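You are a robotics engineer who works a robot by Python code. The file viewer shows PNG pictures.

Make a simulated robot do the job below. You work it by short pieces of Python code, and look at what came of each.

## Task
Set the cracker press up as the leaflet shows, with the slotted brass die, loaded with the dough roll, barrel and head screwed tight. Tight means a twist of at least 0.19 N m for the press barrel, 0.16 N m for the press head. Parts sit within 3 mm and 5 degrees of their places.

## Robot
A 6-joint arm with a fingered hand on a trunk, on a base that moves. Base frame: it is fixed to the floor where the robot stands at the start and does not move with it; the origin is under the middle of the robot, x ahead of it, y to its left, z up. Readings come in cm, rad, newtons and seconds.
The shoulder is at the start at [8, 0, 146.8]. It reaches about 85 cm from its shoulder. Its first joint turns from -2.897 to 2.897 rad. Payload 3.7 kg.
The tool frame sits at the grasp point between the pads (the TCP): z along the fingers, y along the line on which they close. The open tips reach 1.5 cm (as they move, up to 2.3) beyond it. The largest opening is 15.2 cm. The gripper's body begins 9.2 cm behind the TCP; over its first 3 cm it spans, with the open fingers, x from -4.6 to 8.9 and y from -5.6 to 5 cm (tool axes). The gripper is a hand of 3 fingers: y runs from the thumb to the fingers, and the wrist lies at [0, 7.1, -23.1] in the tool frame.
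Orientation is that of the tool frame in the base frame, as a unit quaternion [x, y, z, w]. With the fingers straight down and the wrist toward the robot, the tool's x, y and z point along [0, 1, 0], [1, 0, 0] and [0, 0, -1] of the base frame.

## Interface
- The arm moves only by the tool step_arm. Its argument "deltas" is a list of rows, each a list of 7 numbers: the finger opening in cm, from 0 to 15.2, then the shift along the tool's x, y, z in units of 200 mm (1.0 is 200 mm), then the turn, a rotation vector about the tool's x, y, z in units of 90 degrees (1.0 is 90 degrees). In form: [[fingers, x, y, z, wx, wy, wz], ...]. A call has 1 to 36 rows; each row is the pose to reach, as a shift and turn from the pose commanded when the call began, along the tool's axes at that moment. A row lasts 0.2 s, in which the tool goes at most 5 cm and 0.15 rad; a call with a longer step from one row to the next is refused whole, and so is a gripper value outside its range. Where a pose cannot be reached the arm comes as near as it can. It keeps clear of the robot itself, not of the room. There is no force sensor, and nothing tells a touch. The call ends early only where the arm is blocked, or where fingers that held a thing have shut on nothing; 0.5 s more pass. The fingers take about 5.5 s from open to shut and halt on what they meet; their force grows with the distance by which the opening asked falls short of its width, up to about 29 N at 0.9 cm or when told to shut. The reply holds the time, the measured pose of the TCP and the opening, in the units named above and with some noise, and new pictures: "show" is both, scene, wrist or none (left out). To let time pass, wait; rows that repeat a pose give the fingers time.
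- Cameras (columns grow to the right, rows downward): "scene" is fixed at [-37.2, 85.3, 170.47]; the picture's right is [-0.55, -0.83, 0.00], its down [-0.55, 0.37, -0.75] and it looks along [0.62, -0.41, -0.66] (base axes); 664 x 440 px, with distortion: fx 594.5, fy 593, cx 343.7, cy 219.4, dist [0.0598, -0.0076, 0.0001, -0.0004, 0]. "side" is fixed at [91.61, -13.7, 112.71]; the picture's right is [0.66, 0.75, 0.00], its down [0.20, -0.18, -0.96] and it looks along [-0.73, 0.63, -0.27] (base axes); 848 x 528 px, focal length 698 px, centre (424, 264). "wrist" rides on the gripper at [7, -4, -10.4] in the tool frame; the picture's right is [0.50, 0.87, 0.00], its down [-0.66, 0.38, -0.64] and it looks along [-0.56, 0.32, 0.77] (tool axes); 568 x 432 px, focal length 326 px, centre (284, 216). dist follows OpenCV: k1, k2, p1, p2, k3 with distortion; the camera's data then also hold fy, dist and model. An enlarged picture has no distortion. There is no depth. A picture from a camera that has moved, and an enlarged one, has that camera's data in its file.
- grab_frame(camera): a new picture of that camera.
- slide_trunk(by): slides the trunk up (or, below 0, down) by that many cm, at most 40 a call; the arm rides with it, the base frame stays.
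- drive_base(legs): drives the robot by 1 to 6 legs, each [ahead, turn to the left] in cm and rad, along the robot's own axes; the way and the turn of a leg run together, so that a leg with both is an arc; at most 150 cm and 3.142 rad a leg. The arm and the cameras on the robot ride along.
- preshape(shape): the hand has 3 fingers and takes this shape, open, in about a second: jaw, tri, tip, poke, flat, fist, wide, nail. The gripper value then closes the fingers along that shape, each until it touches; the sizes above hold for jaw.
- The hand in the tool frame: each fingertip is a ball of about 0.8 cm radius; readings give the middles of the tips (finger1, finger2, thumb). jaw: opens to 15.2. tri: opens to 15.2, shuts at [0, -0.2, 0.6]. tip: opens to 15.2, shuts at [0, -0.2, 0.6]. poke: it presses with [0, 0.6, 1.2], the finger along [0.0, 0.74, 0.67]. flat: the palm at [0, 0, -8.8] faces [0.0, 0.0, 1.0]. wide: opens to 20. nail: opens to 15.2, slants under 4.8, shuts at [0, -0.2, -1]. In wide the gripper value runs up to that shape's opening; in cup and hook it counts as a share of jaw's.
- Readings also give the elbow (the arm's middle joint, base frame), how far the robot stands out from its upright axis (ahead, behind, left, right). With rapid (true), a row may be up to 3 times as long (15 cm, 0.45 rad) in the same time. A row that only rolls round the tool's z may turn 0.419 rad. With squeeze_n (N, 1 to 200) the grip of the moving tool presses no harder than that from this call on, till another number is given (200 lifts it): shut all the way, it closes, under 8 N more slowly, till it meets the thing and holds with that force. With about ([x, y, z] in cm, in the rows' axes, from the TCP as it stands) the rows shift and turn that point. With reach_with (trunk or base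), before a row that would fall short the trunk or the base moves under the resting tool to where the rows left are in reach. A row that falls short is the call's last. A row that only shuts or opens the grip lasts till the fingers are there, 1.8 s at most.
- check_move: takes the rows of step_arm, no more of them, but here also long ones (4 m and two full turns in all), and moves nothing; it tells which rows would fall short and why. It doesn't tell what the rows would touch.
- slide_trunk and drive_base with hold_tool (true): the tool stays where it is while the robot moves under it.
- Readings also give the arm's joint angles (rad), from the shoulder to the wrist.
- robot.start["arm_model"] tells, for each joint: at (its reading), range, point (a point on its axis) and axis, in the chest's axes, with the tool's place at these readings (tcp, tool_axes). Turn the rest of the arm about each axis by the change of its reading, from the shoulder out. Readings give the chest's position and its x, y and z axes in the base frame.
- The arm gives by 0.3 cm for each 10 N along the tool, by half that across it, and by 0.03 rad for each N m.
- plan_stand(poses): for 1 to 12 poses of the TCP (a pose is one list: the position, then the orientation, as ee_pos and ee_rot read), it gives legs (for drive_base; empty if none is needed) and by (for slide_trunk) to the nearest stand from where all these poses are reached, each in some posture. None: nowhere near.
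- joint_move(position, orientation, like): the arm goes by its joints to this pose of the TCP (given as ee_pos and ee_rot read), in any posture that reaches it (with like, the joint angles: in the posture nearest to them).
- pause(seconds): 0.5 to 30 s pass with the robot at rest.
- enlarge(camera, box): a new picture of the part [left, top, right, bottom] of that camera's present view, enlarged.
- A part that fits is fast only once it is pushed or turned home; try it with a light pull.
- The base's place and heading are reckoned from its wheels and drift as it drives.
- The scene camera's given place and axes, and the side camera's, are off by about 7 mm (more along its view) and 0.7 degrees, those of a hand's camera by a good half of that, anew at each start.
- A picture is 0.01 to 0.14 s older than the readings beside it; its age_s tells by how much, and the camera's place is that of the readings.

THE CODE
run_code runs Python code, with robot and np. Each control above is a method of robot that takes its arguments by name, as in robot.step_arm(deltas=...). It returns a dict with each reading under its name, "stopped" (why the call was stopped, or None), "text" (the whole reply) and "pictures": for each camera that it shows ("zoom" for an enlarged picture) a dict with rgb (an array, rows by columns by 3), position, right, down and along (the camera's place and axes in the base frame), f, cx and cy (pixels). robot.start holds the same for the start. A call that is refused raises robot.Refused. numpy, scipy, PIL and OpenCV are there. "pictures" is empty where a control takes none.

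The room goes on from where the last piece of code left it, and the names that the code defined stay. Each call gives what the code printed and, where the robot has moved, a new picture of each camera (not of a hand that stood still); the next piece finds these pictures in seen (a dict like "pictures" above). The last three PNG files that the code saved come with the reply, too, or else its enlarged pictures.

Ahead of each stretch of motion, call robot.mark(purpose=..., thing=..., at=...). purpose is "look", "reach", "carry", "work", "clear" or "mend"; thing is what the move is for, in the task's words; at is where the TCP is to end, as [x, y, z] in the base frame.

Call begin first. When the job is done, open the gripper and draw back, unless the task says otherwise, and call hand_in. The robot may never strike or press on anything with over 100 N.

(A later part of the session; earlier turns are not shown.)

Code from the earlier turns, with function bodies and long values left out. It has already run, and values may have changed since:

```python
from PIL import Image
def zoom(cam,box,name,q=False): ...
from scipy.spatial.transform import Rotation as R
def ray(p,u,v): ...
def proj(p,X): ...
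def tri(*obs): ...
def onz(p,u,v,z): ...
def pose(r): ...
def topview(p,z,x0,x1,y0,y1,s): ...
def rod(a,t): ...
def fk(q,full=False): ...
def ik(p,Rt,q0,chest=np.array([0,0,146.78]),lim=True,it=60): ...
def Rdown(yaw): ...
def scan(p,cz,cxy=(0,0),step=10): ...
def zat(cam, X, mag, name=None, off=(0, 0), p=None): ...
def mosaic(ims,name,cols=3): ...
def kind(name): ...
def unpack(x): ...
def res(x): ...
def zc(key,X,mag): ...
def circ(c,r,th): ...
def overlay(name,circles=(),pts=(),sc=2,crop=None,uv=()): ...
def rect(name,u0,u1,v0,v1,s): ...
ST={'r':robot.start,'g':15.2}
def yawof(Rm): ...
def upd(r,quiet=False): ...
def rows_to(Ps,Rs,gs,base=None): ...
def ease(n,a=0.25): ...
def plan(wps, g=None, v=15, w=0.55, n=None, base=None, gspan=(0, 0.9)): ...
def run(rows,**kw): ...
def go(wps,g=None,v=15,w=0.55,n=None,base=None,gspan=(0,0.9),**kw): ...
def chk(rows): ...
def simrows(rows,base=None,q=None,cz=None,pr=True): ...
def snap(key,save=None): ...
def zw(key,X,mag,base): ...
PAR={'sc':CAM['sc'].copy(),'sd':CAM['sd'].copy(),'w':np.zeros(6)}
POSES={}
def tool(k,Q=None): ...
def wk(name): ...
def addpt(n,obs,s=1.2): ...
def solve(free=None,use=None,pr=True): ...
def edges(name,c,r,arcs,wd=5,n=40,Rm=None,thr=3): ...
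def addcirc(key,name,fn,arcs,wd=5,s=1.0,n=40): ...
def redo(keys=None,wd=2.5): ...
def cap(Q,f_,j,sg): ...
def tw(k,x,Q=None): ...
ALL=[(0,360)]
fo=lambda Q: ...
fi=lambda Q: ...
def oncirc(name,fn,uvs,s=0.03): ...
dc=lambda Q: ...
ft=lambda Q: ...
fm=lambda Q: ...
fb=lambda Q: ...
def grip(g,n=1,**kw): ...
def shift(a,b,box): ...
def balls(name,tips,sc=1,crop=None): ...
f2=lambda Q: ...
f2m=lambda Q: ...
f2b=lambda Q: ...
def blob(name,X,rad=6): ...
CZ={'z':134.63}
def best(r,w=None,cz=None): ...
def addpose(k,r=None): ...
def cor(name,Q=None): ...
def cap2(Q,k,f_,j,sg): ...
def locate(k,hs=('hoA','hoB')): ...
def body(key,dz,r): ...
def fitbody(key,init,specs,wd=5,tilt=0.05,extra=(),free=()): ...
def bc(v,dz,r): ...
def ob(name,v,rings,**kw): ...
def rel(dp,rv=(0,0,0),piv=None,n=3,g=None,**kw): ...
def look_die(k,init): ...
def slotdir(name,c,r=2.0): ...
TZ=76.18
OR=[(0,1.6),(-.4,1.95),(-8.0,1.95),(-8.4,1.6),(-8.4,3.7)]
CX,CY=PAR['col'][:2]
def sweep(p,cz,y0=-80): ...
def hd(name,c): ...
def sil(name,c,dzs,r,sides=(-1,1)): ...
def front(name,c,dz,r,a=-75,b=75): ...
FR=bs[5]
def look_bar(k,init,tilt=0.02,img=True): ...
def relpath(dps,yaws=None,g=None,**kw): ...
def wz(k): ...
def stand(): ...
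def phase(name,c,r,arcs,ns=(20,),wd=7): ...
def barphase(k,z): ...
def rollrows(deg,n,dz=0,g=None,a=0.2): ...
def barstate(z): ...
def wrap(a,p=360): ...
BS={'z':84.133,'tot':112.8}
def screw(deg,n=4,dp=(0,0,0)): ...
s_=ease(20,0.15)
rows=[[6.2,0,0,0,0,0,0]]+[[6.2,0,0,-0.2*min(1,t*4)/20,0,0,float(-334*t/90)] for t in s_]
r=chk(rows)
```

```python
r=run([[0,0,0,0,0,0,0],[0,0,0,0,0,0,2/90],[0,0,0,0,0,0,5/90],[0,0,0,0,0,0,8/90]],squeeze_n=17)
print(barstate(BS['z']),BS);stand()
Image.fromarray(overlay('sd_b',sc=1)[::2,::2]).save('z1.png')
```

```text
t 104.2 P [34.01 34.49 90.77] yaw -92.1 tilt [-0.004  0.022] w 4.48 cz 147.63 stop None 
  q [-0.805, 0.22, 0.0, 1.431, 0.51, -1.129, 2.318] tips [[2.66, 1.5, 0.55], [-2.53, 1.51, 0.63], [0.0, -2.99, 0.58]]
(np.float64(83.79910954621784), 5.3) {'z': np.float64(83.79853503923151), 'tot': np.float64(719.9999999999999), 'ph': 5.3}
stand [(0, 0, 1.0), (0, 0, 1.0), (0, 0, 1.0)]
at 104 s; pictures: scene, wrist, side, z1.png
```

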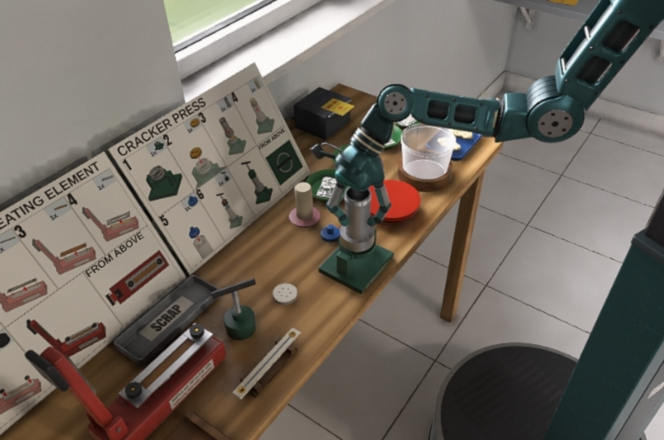

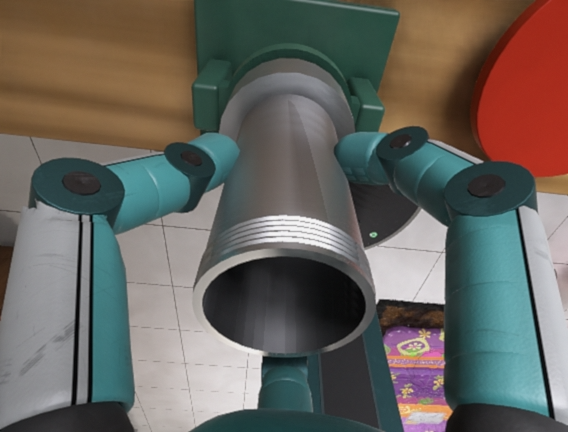

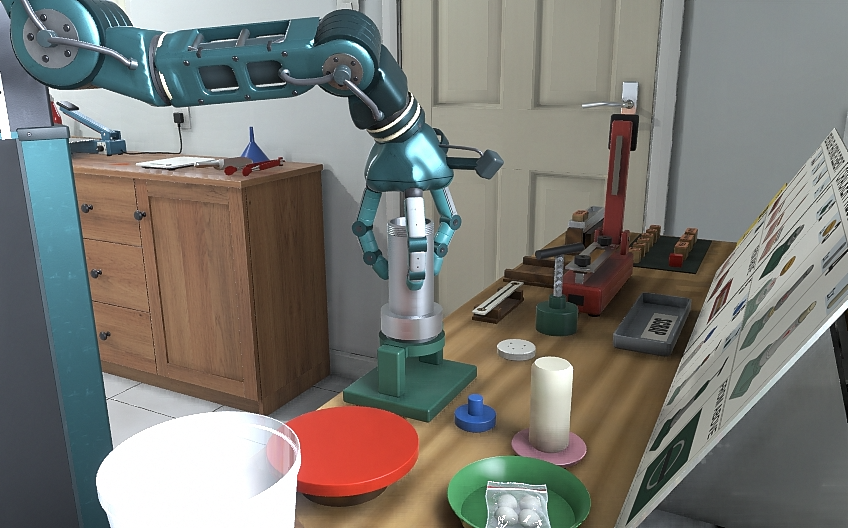

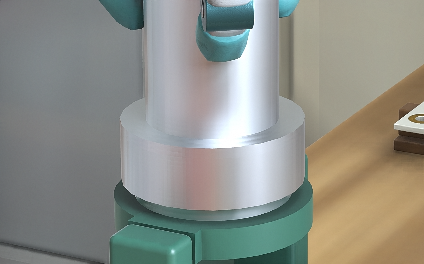

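```python
init=PAR['doughtop']
vo=fitbody('O',init,[('sd_dou',0,1.6,[(60,200)]),('sc_dou',0,1.6,ALL)]+sil('sd_dou',init,(-1,-3,-5,-7),1.95)+sil('sc_dou',init,(-1,-3,-5),1.95),wd=4,tilt=0.003)
robot.mark(purpose='clear',thing='press barrel',at=[CX,CY,98.5])
grip(6.2,squeeze_n=12)
robot.mark(purpose='reach',thing='dough roll',at=[vo[0],vo[1],84.7])
B=best(ST['r'])
rows=plan([([CX,CY,97.6],-94),([38,34.8,100.2],-95),([vo[0],vo[1],98.2],-100)],g=5.6,v=13,base=B,gspan=(0.6,0.9));simrows(rows)
r=chk(rows)
if 'short' not in r['text'].split('\n')[0]:
    run(rows);snap('w26');addpose(26);print(POSES[26][0])
    zw('w26_d',vo[:3],4,'w26');Image.fromarray(ob('w26_d',vo,OR,sc=1)).save('z1.png')
```

```text
cost 63.2 {'O0': 0.3, 'O1': 1.1, 'O2': 0.0, 'O3': 0.5, 'O4': 2.0, 'O5': 1.3, 'O6': 0.5, 'O7': 0.6, 'O8': 1.3}
O [53.141 35.939 85.379 -0.008  0.009] +- [0.005 0.005 0.004 0.002 0.003]
t 105.4 P [34.   34.51 90.69] yaw -93.4 tilt [-0.001  0.024] w 6.18 cz 147.63 stop None 
  q [-0.808, 0.218, 0.0, 1.431, 0.497, -1.114, 2.342] tips [[3.4, 2.0, 0.56], [-3.36, 1.95, 0.62], [-0.02, -3.88, 0.52]]
n 13 maxerr 0.00 at 12 margins [2.052 1.37  0.695 2.3   0.608 0.522] maxdq 0.17 qend [-0.582  0.789  0.     0.73   0.563 -1.069  2.166]
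13 every row is in reach
fingertips at the last pose, as now bent (base frame): [[56.2, 33.4, 97.5], [49.5, 34.6, 97.5], [53.9, 39.8, 97.5]]
t 108.5 P [53.13 35.82 98.04] yaw -99.9 tilt [-0.01  -0.001] w 5.41 cz 147.63 stop None 
  q [-0.581, 0.799, 0.0, 0.703, 0.567, -1.065, 2.159] tips [[3.09, 1.72, 0.58], [-3.14, 1.73, 0.6], [-0.02, -3.56, 0.71]]
[53.143 35.843 97.993]
at 108 s; pictures: scene, wrist, side, z1.png
```

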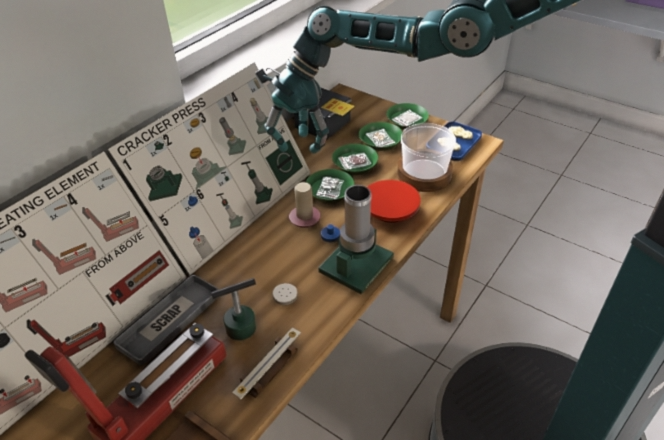

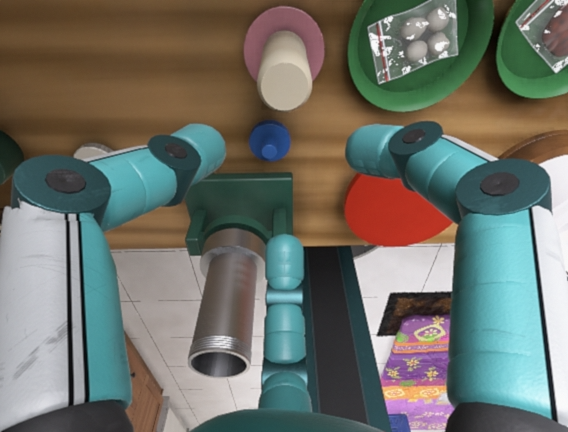

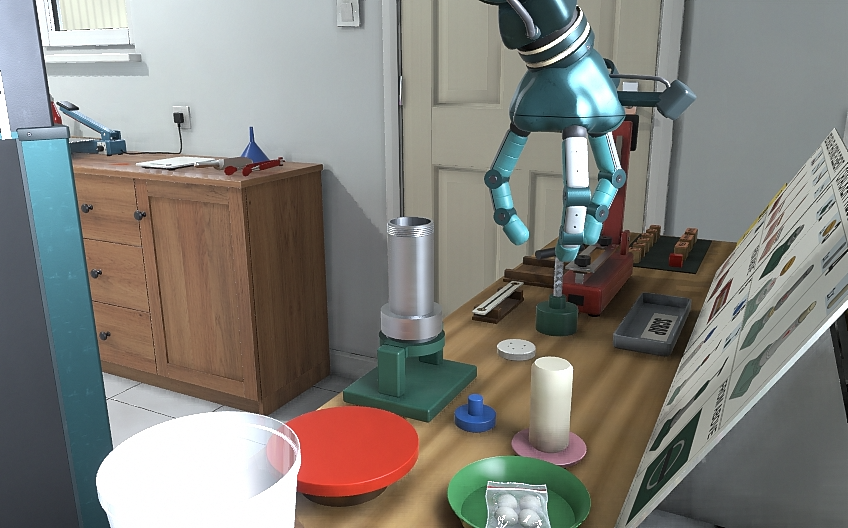

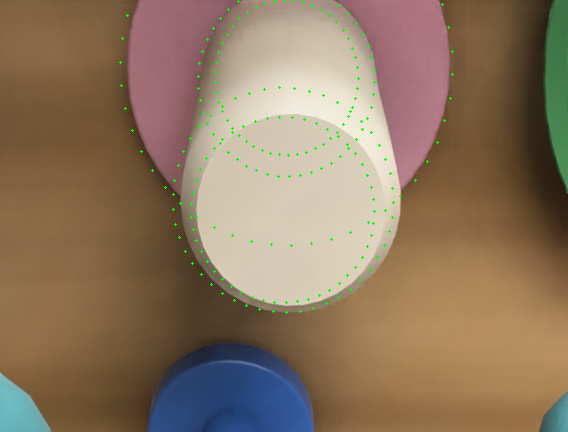

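```python
upd(robot.slide_trunk(by=-13.3));CZ['z']=147.57-13.3
snap('w27');addpose(27);print(POSES[27][0])
grip(0,squeeze_n=5)
snap('w28');addpose(28);print(POSES[28][0],shift('w27','w28',(250,150,320,215)))
zc('sd_t28',vo[:3]-[0,0,3],4)
mosaic([ob('w27',vo,OR[:2],sc=2,crop=(vo[:3],400,400)),ob('sd_t28',vo,OR[:4],sc=1)[:,200:650]],'z1.png',2)
```

```text
t 110.6 P [53.   35.97 84.77] yaw -100.0 tilt [-0.004 -0.002] w 5.41 cz 134.28 stop None 
  q [-0.583, 0.792, 0.0, 0.724, 0.562, -1.073, 2.168] tips [[3.09, 1.72, 0.58], [-3.14, 1.73, 0.6], [-0.02, -3.56, 0.71]]
[53.012 35.968 84.766]
t 112.3 P [53.01 36.09 84.69] yaw -100.0 tilt [-0.006 -0.004] w 3.61 cz 134.27 stop None 
  q [-0.583, 0.796, 0.0, 0.714, 0.565, -1.068, 2.164] tips [[2.31, 1.28, 0.58], [-2.22, 1.31, 0.6], [0.04, -2.52, 0.58]]
[53.086 35.995 84.651] (-1, 4, 0.959614098072052)
at 112 s; pictures: scene, wrist, side, z1.png
```

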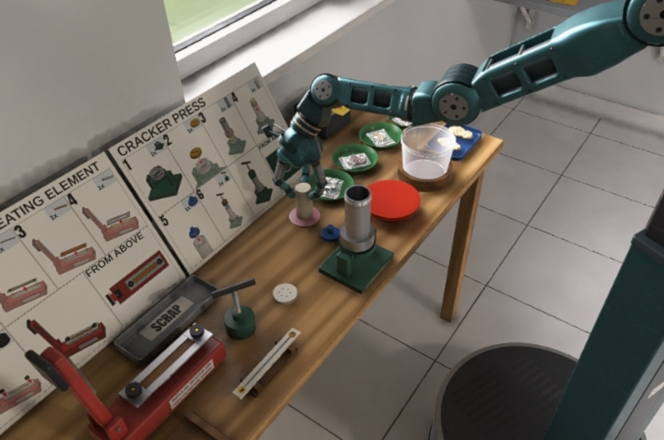

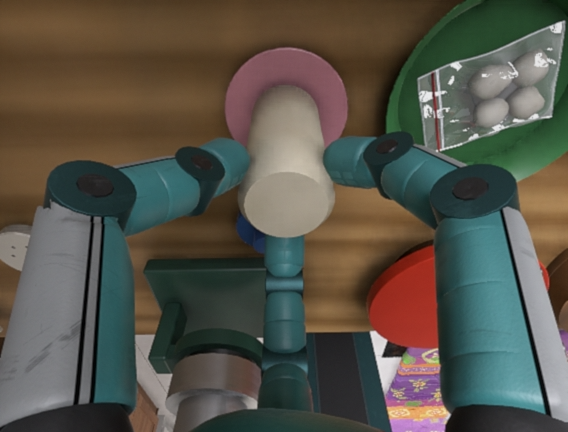

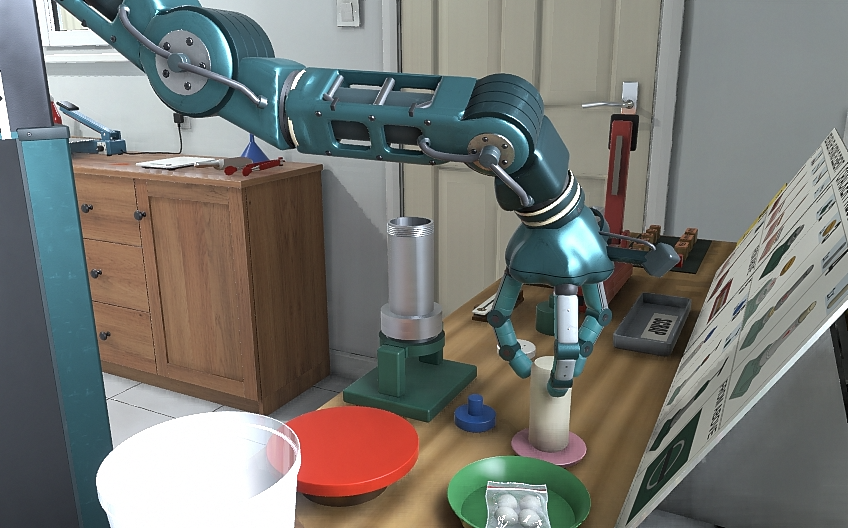

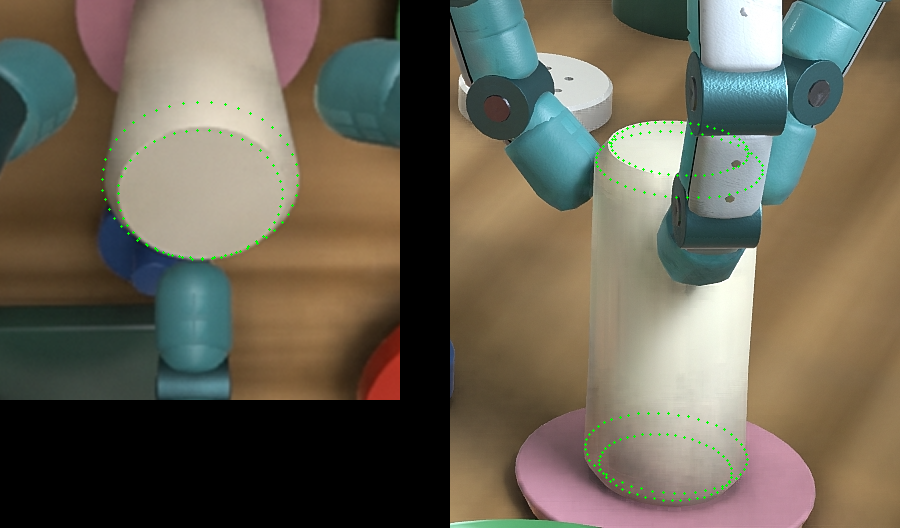

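```python
robot.mark(purpose='carry',thing='dough roll',at=[CX,CY,97.8])
upd(robot.slide_trunk(by=13.3));CZ['z']=147.57
snap('w29');addpose(29);s_=shift('w28','w29',(250,150,320,225));print(s_,POSES[29][0])
if ST['r']['stopped'] is None and abs(s_[0])<5 and abs(s_[1])<6 and s_[2]>0.6:
    rows=plan([([48,35.5,104.5],-97),([40,34.9,106],-91),([CX,CY,105.0],-88)],v=10,base=tool(29));simrows(rows)
    r=chk(rows)
    if 'short' not in r['text'].split('\n')[0]:
        run(rows)
        snap('w30');addpose(30);print(shift('w28','w30',(250,150,320,225)),POSES[30][0])
        zc('sd_t30',[CX,CY,100],4);zc('sc_t30',[CX,CY,100],6)
        v=np.r_[POSES[30][0]+[0,0,0.72],0,0];vbar=np.array([CX,CY,83.8,0,0])
        mosaic([ob('sd_t30',v,OR[:4],sc=1,circles=[([CX,CY,96.28],2.24)])[:,200:650],ob('sc_t30',v,OR[:4],sc=1,circles=[([CX,CY,96.28],2.24)])[:,100:550]],'z1.png',2)
```

```text
t 114.6 P [53.02 35.94 97.94] yaw -100.0 tilt [-0.006 -0.004] w 3.58 cz 147.6 stop None 
  q [-0.583, 0.792, 0.0, 0.719, 0.564, -1.07, 2.166] tips [[2.31, 1.28, 0.58], [-2.22, 1.31, 0.6], [0.04, -2.52, 0.58]]
(-2, -1, 0.8757190704345703) [53.009 35.965 97.94 ]
n 14 maxerr 0.00 at 4 margins [2.054 1.392 0.729 2.311 0.38  0.499] maxdq 0.14 qend [-0.808  0.325  0.     1.836  0.477 -1.624  2.503]
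14 every row is in reach
fingertips at the last pose, as now bent (base frame): [[36.5, 33.3, 104.4], [32.0, 33.1, 104.4], [34.1, 37.0, 104.4]]
t 117.9 P [ 34.24  34.43 104.98] yaw -88.3 tilt [0.008 0.   ] w 3.62 cz 147.6 stop None 
  q [-0.808, 0.328, 0.0, 1.836, 0.473, -1.625, 2.505] tips [[2.31, 1.28, 0.58], [-2.23, 1.3, 0.5], [0.04, -2.52, 0.58]]
(-2, -2, 0.8305701017379761) [ 34.144  34.492 105.   ]
at 118 s; pictures: scene, wrist, side, z1.png
```

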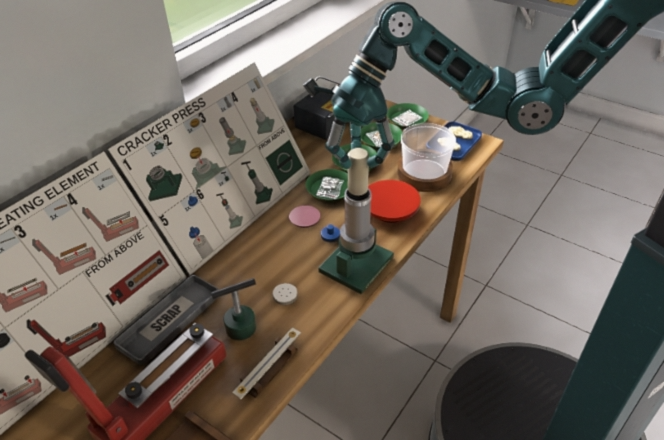

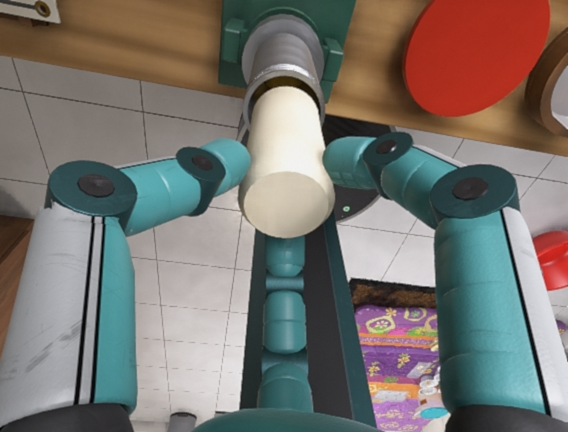

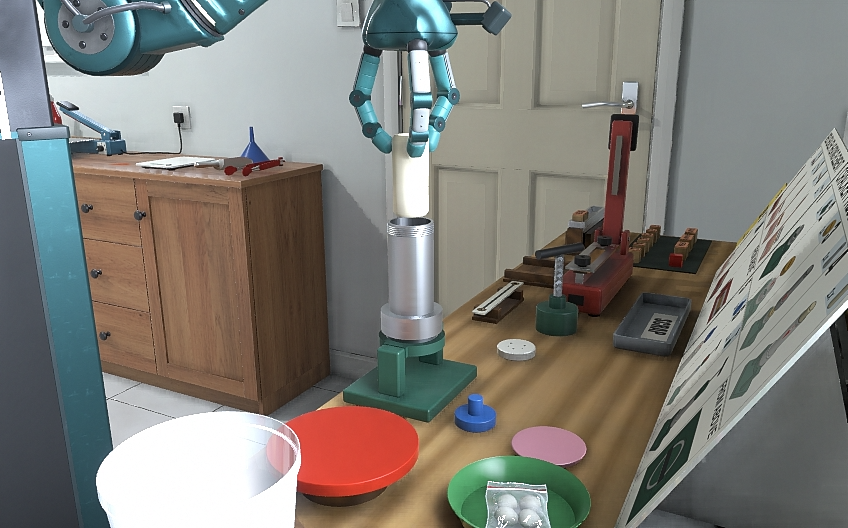

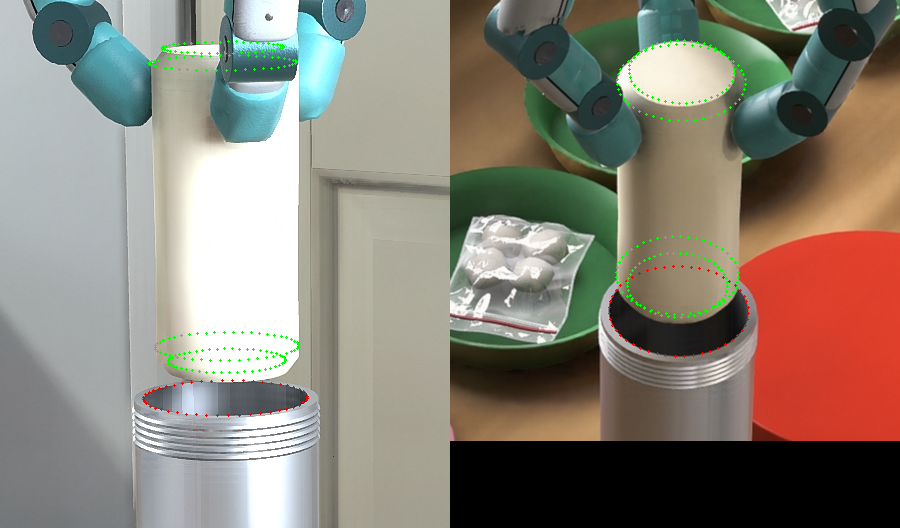

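```python
s_=ease(9)
relpath([[-0.06*min(1,3*t),-0.03*min(1,3*t),-7.2*t] for t in s_])
snap('w31');addpose(31);s_=shift('w30','w31',(250,160,320,230));print(s_,POSES[31][0])
if ST['r']['stopped'] is None and abs(s_[0])<6 and abs(s_[1])<6:
    robot.mark(purpose='clear',thing='dough roll',at=[CX,CY,97.8])
    grip(4.8)
    snap('w32');addpose(32)
    zc('sc_t32',[CX,CY,96],6);zw('w32_d',[CX,CY,95.5],2.5,'w32')
    v=np.array([CX,CY,94.45,0,0])
    mosaic([ob('sc_t32',v,OR[:1],sc=1)[:,100:550],ob('w32_d',v,OR[:1],sc=1)],'z1.png',2)
```

```text
t 120.2 P [34.08 34.48 97.76] yaw -88.3 tilt [0.006 0.   ] w 3.57 cz 147.6 stop None 
  q [-0.808, 0.258, 0.0, 1.655, 0.48, -1.401, 2.389] tips [[2.22, 1.32, 0.6], [-2.17, 1.3, 0.63], [0.04, -2.52, 0.58]]
(0, 0, 0.9921881556510925) [34.078 34.489 97.839]
t 121.3 P [34.09 34.5  97.76] yaw -88.3 tilt [0.008 0.   ] w 4.63 cz 147.61 stop None 
  q [-0.808, 0.258, 0.0, 1.653, 0.48, -1.401, 2.389] tips [[2.76, 1.61, 0.76], [-2.6, 1.69, 0.63], [0.04, -3.16, 0.6]]
at 121 s; pictures: scene, wrist, side, z1.png
```

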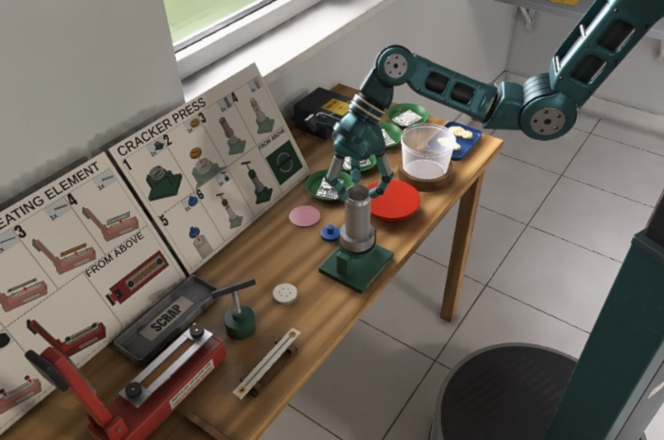

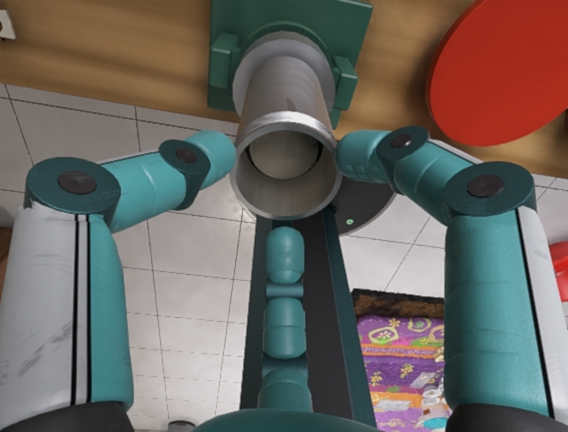

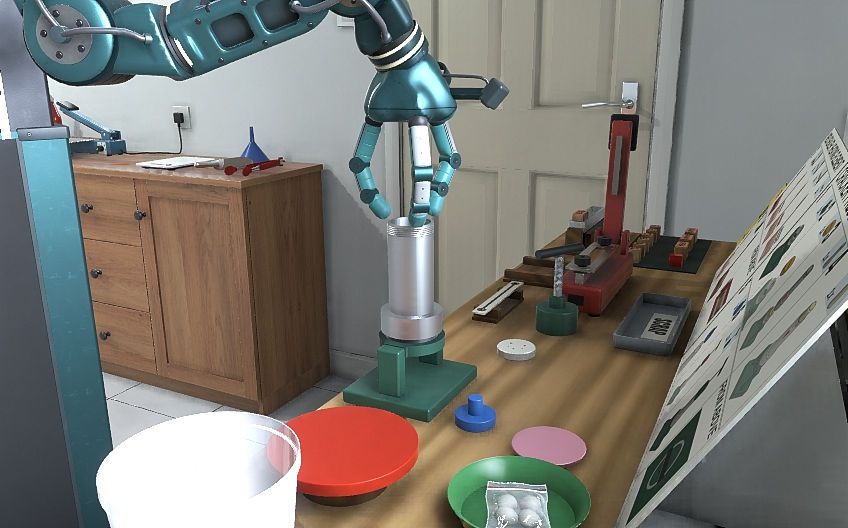

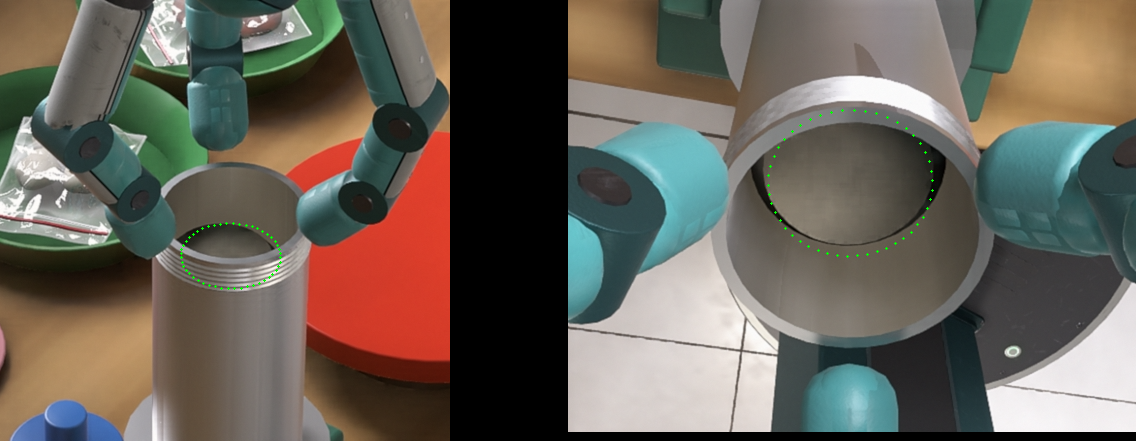

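```python
init=np.array([44.54,34.34,77.28])
vp=fitbody('Pn',init,sil('sd_pis',init,(-.3,-.7),2.1)+sil('sd_pis',init,(.8,1.4),.76)+front('sd_pis',init,-1.08,2.07)+[('sc_pis',0,2.08,[(0,80)])]+front('sc_pis',init,-1.08,2.07,-70,40),wd=4,tilt=0.001)
robot.mark(purpose='reach',thing='blue piston',at=[vp[0],vp[1],78.8])
rows=plan([([38,34.45,98.6],-80),([43.3,34.4,97],-65),([vp[0],vp[1],92],-60)],g=2.9,v=10,base=tool(32),gspan=(0.2,0.9));simrows(rows)
r=chk(rows)
if 'short' not in r['text'].split('\n')[0]:
    run(rows);snap('w33');addpose(33);print(POSES[33][0])
    PR=[(1.9,.75),(0,2.1),(-1.1,2.1)]
    zw('w33_d',vp[:3],5,'w33');Image.fromarray(ob('w33_d',vp,PR,sc=1)).save('z1.png')
```

```text
cost 47.9 {'Pn0': 1.2, 'Pn1': 2.4, 'Pn2': 1.7, 'Pn3': 0.7, 'Pn4': 1.0, 'Pn5': 1.3, 'Pn6': 0.6}
Pn [44.582 34.364 77.303 -0.001 -0.   ] +- [0.005 0.005 0.004 0.001 0.001]
n 11 maxerr 0.00 at 5 margins [2.062 1.419 0.708 2.153 0.473 0.635] maxdq 0.14 qend [-0.614  0.661  0.     0.743  0.709 -1.382  1.53 ]
11 every row is in reach
fingertips at the last pose, as now bent (base frame): [[47.8, 34.4, 91.3], [43.0, 31.6, 91.4], [42.9, 37.2, 91.4]]
t 124.2 P [44.36 34.43 92.01] yaw -60.0 tilt [-0.002  0.001] w 3.03 cz 147.6 stop None 
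  q [-0.616, 0.658, 0.0, 0.754, 0.709, -1.395, 1.539] tips [[1.98, 1.11, 0.66], [-1.95, 1.12, 0.57], [0.04, -2.26, 0.6]]
[44.335 34.358 92.   ]
at 124 s; pictures: scene, wrist, side, z1.png
```

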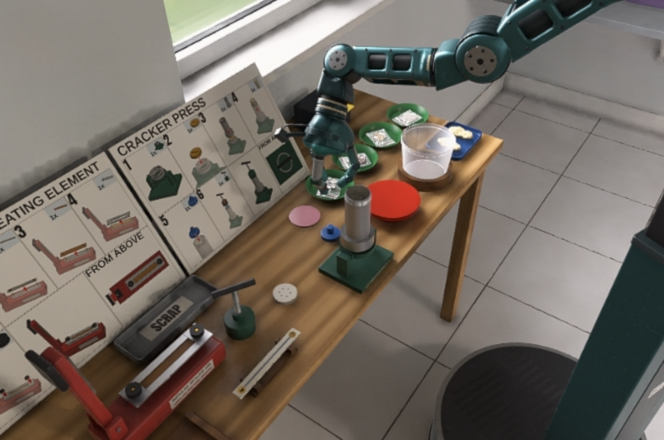

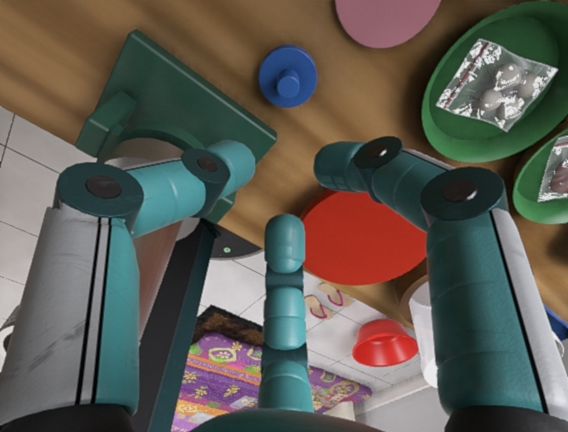

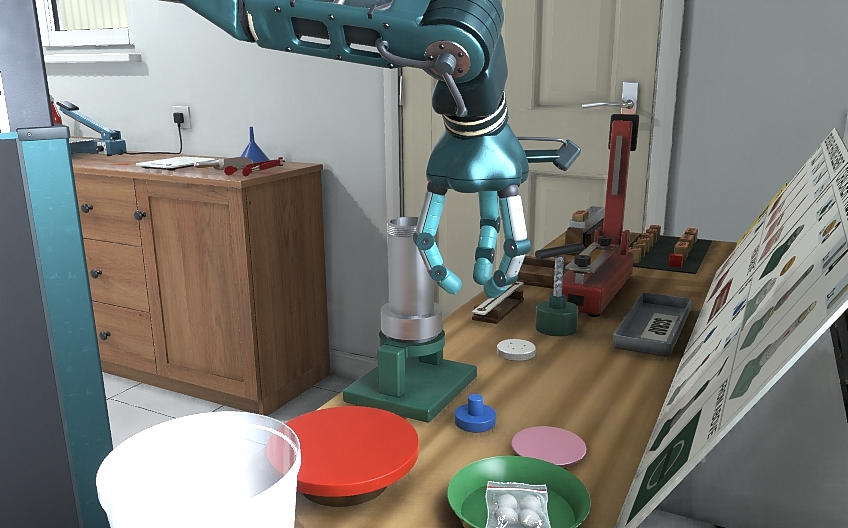

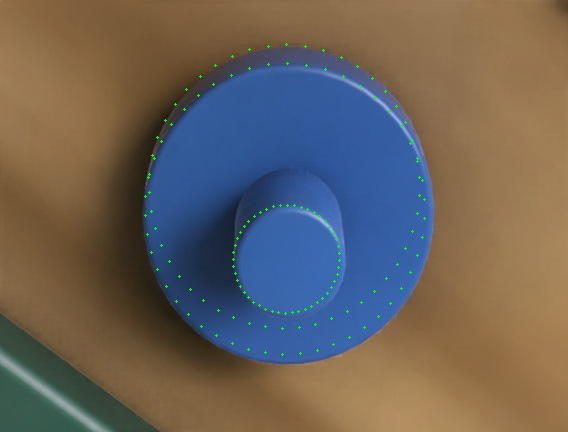

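```python
upd(robot.slide_trunk(by=-11.8));CZ['z']=147.58-11.8
snap('w34');addpose(34)
c_=onz(cor('w34'),*blob('w34',[vp[0],vp[1],79.2],3),79.2)
go([([44.56,34.32,78.85],-60)],v=4,base=tool(34))
snap('w35');addpose(35);print(POSES[35][0])
grip(0,squeeze_n=5)
snap('w36');addpose(36)
zc('sd_t36',vp[:3]+[0,0,1.5],6);zw('w36_d',vp[:3]+[0,0,1],3,'w36')
mosaic([ob('w36_d',vp,PR,sc=1),ob('sd_t36',vp,PR,sc=1)[:,150:700]],'z1.png',2)
```

```text
t 126.1 P [44.4  34.4  80.27] yaw -60.0 tilt [-0.002  0.001] w 3.03 cz 135.78 stop None 
  q [-0.614, 0.661, 0.0, 0.752, 0.71, -1.393, 1.538] tips [[1.98, 1.11, 0.66], [-1.95, 1.12, 0.57], [0.04, -2.26, 0.6]]
t 127.1 P [44.42 34.27 78.85] yaw -60.0 tilt [-0.002  0.001] w 3.03 cz 135.78 stop None 
  q [-0.613, 0.691, 0.0, 0.635, 0.721, -1.33, 1.478] tips [[1.98, 1.11, 0.66], [-1.95, 1.12, 0.57], [0.04, -2.26, 0.6]]
[44.473 34.304 78.852]
t 128.5 P [44.41 34.28 78.82] yaw -60.0 tilt [-0.002  0.001] w 1.43 cz 135.78 stop None 
  q [-0.613, 0.691, 0.0, 0.635, 0.721, -1.33, 1.478] tips [[1.18, 0.68, 0.58], [-1.3, 0.73, 0.55], [-0.04, -1.41, 0.5]]
at 129 s; pictures: scene, wrist, side, z1.png
```

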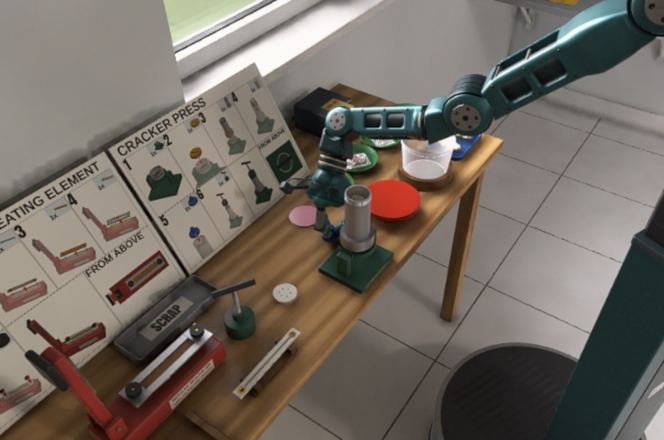

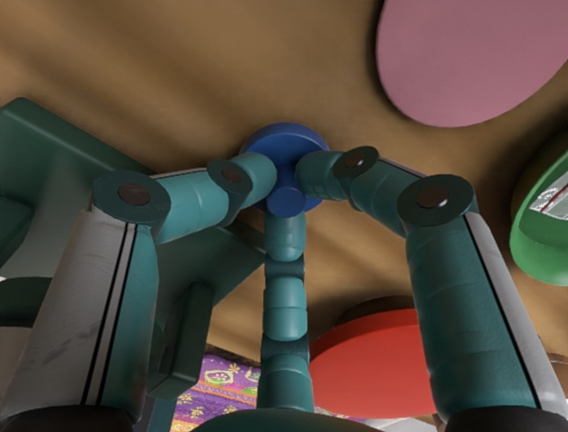

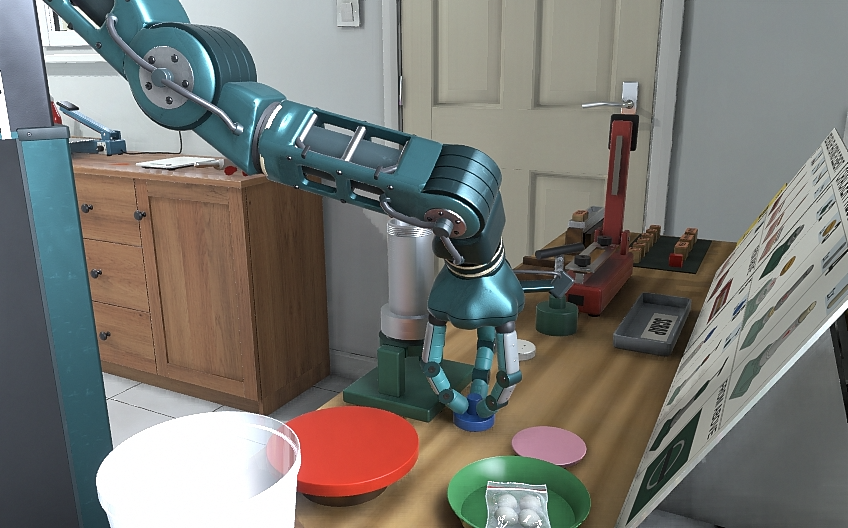

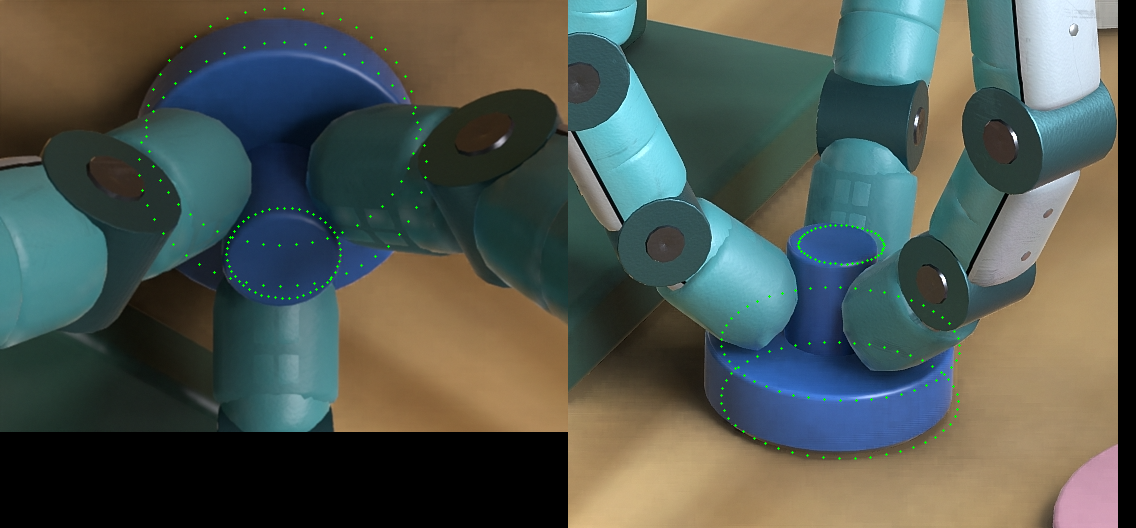

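```python
rows=plan([([44.5,34.3,93],-70),([41.5,34.35,100],-85),([CX,CY,99.7],-95)],v=11,base=tool(36));simrows(rows)
r=chk(rows)
if 'short' not in r['text'].split('\n')[0]:
    robot.mark(purpose='carry',thing='blue piston',at=[CX,CY,97.5])
    run(rows);snap('w37');addpose(37);print(shift('w36','w37',(255,140,315,215)),POSES[37][0])
    zc('sd_t37',[CX,CY,97.5],6);zc('sc_t37',[CX,CY,97.5],6);zw('w37_d',[CX,CY,97.5],3,'w37')
    v=np.r_[POSES[37][0]+[0,0,-1.5],0,0];cc=[([CX,CY,96.28],2.24)]
    mosaic([ob(n,v,PR,sc=1,circles=cc,crop=([CX,CY,97.3],400,400)) for n in('sd_t37','sc_t37','w37_d')],'z1.png')
```

```text
n 18 maxerr 0.00 at 4 margins [2.039 1.49  0.586 2.144 0.215 0.301] maxdq 0.12 qend [-0.823  0.414  0.     1.98   0.416 -1.787  2.701]
18 every row is in reach
fingertips at the last pose, as now bent (base frame): [[35.2, 33.7, 99.1], [32.7, 33.9, 99.2], [34.2, 35.9, 99.2]]
t 132.4 P [34.02 34.41 99.73] yaw -94.7 tilt [-0.002  0.   ] w 1.31 cz 135.78 stop None 
  q [-0.82, 0.417, 0.0, 1.977, 0.421, -1.792, 2.698] tips [[1.18, 0.68, 0.58], [-1.35, 0.69, 0.59], [-0.08, -1.33, 0.64]]
(-1, -5, 0.5708206295967102) [34.023 34.44  99.752]
at 132 s; pictures: scene, wrist, side, z1.png
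```

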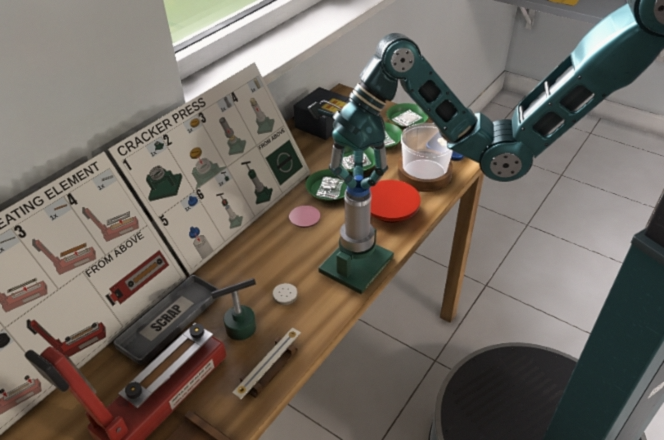

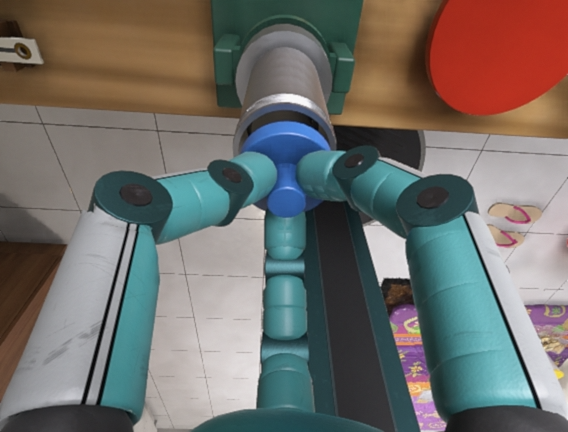

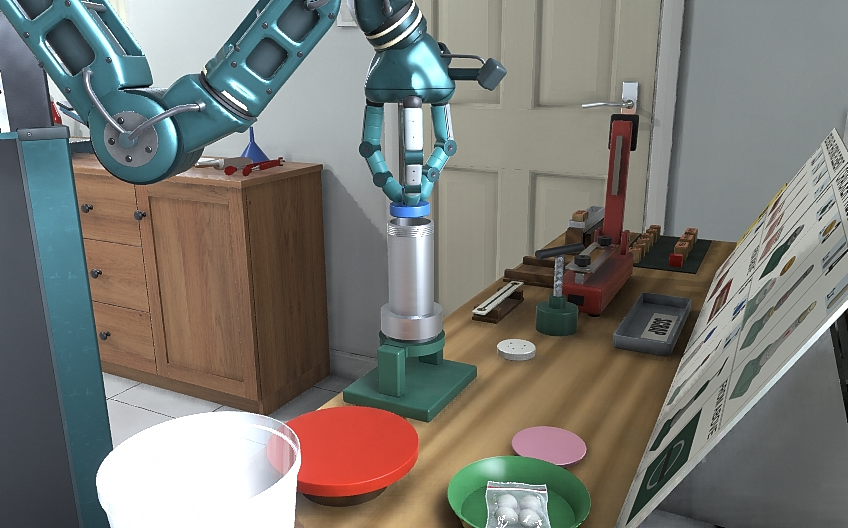

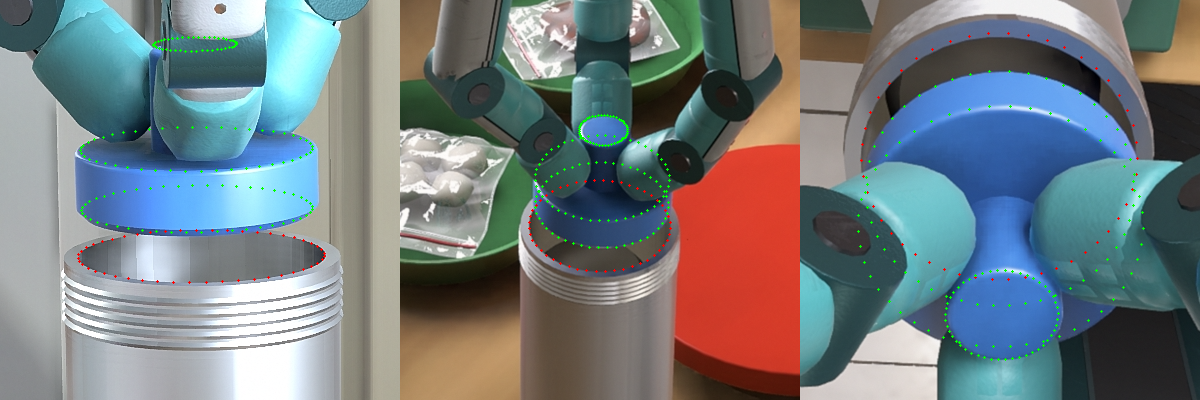

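```python
c0=np.array([CX,CY,96.28])
vt=fitbody('T',c0,[('sd_t37',0,2.24,[(180,420)]),('sc_t37',0,2.24,[(60,240)])]+sil('sd_t37',c0,(-1.8,-2.5),2.5)+sil('sc_t37',c0,(-1.8,-2.5),2.5),wd=3,tilt=0.001)
PR=[(3.0,.78),(1.1,2.2),(0,2.17)]
def look_pis(k,init):
    a,b='sd_t%d'%k,'sc_t%d'%k
    v=fitbody('Pn',init,sil(a,init,(.35,.55,.8),2.2)+front(a,init,0,2.17,-60,60)+front(b,init,0,2.17,-65,65)+[(b,3.0,.78,[(-100,40)])],wd=4,tilt=0.02)
    print('off',v[:3]-vt[:3])
    mosaic([ob(n,v,PR,sc=2 if n==b else 1,circles=[(vt[:3],2.24)],crop=([CX,CY,97.3],400,400)) for n in(a,b)],'z1.png',2);return v
vp=look_pis(37,POSES[37][0]+[0,0,-2.63])
```

```text
cost 20.4 {'T0': 0.3, 'T1': 0.5, 'T2': 1.3, 'T3': 1.1, 'T4': 1.2, 'T5': 0.8}
T [34.084 34.486 96.277  0.    -0.   ] +- [0.005 0.005 0.002 0.001 0.001]
cost 61.8 {'Pn0': 0.2, 'Pn1': 0.2, 'Pn2': 0.3, 'Pn3': 0.3, 'Pn4': 2.0, 'Pn5': 1.4}
Pn [34.013 34.464 97.129  0.002 -0.021] +- [0.02  0.017 0.008 0.006 0.005]
off [-0.071 -0.022  0.852]
at 132 s; pictures: z1.png
```

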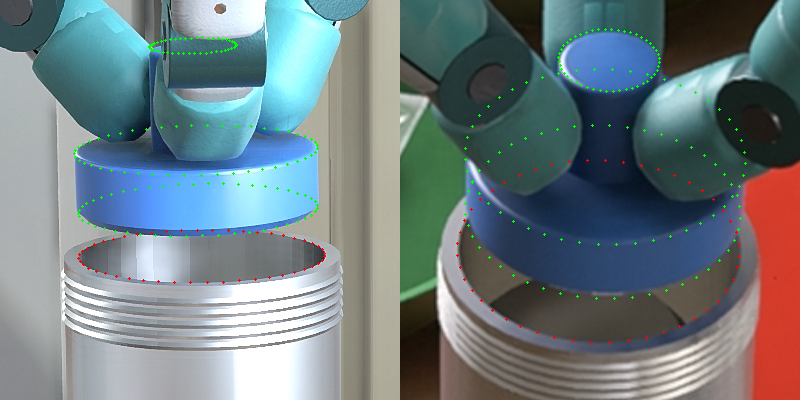

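```python
relpath([[.07,.03,-.3],[.07,.03,-.7],[.07,.03,-1.0],[.07,.03,-1.35]])
snap('w38');addpose(38);s_=shift('w37','w38',(262,150,312,215));print(s_,POSES[38][0])
if abs(s_[0])<=3 and abs(s_[1])<=3 and POSES[38][0][2]<98.58:
    relpath([[0,0,-.45],[0,0,-.9]])
    snap('w39');addpose(39);s_=shift('w37','w39',(262,150,312,215));print(s_,POSES[39][0])
    if abs(s_[0])<=3 and abs(s_[1])<=3:
        robot.mark(purpose='clear',thing='blue piston',at=[CX,CY,101])
        relpath([[0,0,0.03],[0,0,.15],[0,0,.4],[0,0,1.2],[0,0,2.5],[0,0,3.5]],g=[1.9,2.2,2.5,2.9,3.3,3.6])
snap('w40');addpose(40)
zc('sd_t40',[CX,CY,97],6);zc('sc_t40',[CX,CY,97],6);zw('w40_d',[CX,CY,96],3,'w40')
v=np.array([CX,CY,94.28,0,0])
mosaic([ob(n,v,PR[:2],sc=1,circles=cc,crop=([CX,CY,96.3],400,400)) for n in('sd_t40','sc_t40','w40_d')],'z1.png')
```

```text
t 133.7 P [34.12 34.52 98.34] yaw -94.7 tilt [-0.002  0.   ] w 1.38 cz 135.78 stop None 
  q [-0.82, 0.393, 0.0, 1.953, 0.417, -1.747, 2.679] tips [[1.18, 0.68, 0.58], [-1.29, 0.76, 0.5], [-0.08, -1.33, 0.64]]
(0, 0, 0.9935265779495239) [34.053 34.503 98.309]
t 134.6 P [34.09 34.51 97.43] yaw -94.7 tilt [-0.002  0.   ] w 1.29 cz 135.78 stop None 
  q [-0.82, 0.379, 0.0, 1.937, 0.415, -1.721, 2.665] tips [[1.18, 0.68, 0.58], [-1.32, 0.7, 0.63], [-0.08, -1.33, 0.64]]
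(0, 0, 0.8851889371871948) [34.095 34.493 97.459]
t 136.8 P [ 33.97  34.44 100.83] yaw -94.7 tilt [-0.002  0.002] w 3.62 cz 135.78 stop None 
  q [-0.82, 0.438, 0.0, 1.993, 0.426, -1.826, 2.714] tips [[2.27, 1.31, 0.69], [-2.29, 1.31, 0.57], [0.02, -2.56, 0.63]]
at 137 s; pictures: scene, wrist, side, z1.png
```

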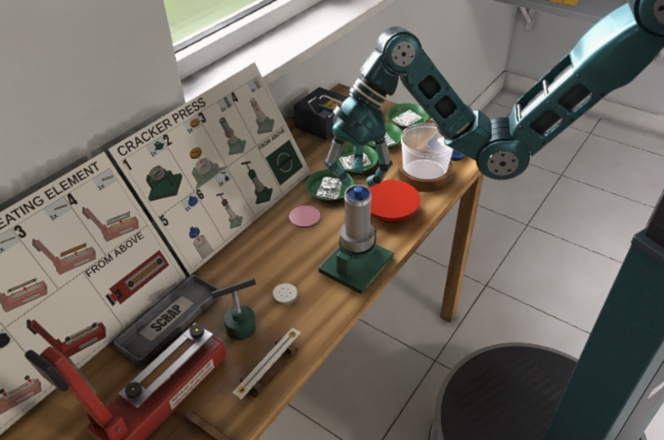

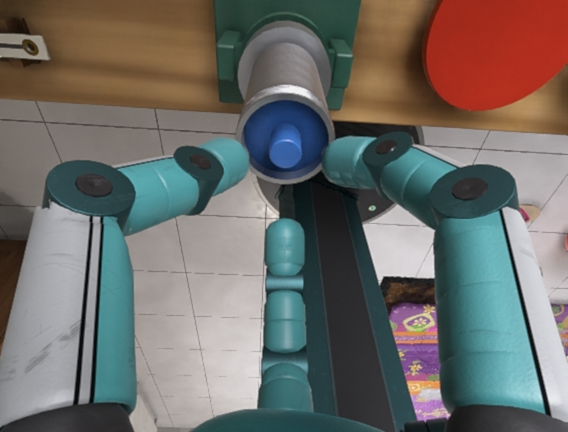

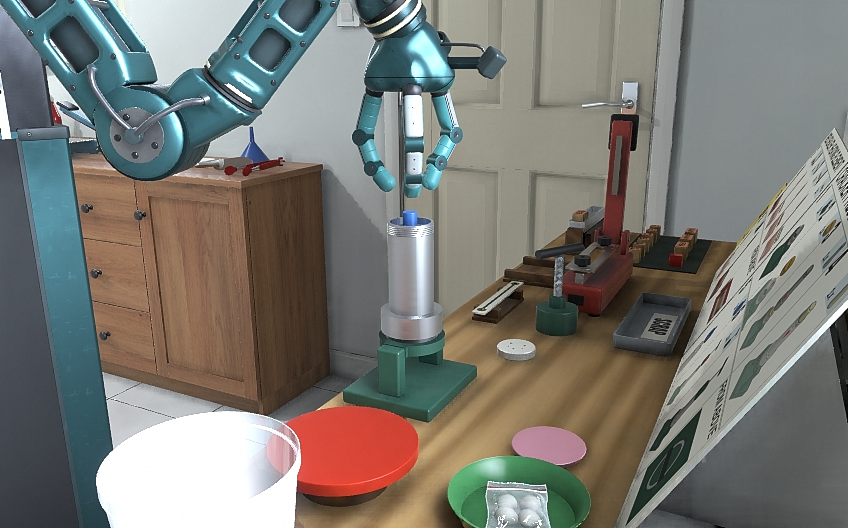

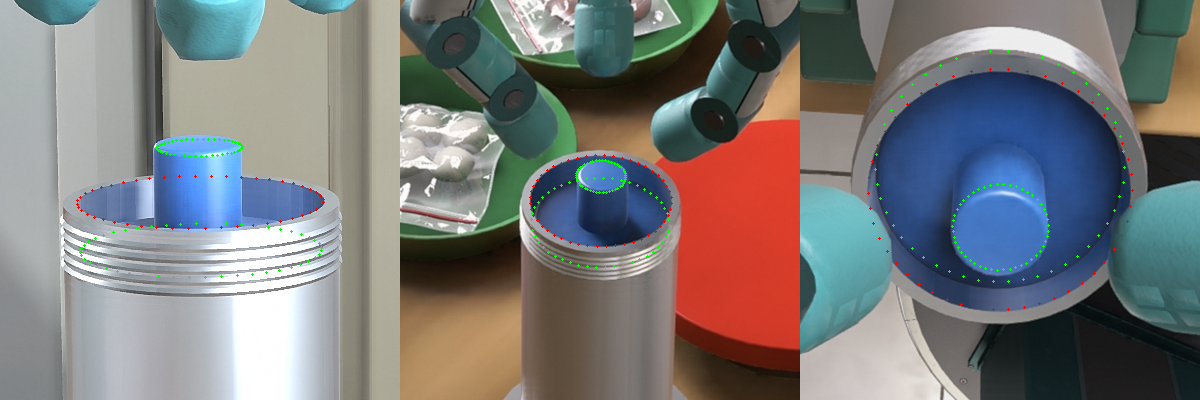

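```python
zc('sd_hea',[32.8,62.3,82],5.5);zc('sc_hea',[32.8,62.3,82],6)
vh=np.array([32.85,62.3,TZ,0,0]);HR=[(0,3.0),(3.2,3.0),(5.0,1.25)]
Image.fromarray(ob('sd_hea',vh,HR,sc=1)).save('z1.png');Image.fromarray(ob('sc_hea',vh,HR,sc=1)).save('z2.png')
zc('sd_palm',POSES[40][0]+[0,0,6],5);Image.fromarray(overlay('sd_palm',[(POSES[40][0]+[0,0,8.8],4.0)],sc=1)).save('z3.png')
```

```text
at 137 s; pictures: z1.png, z2.png, z3.png
```

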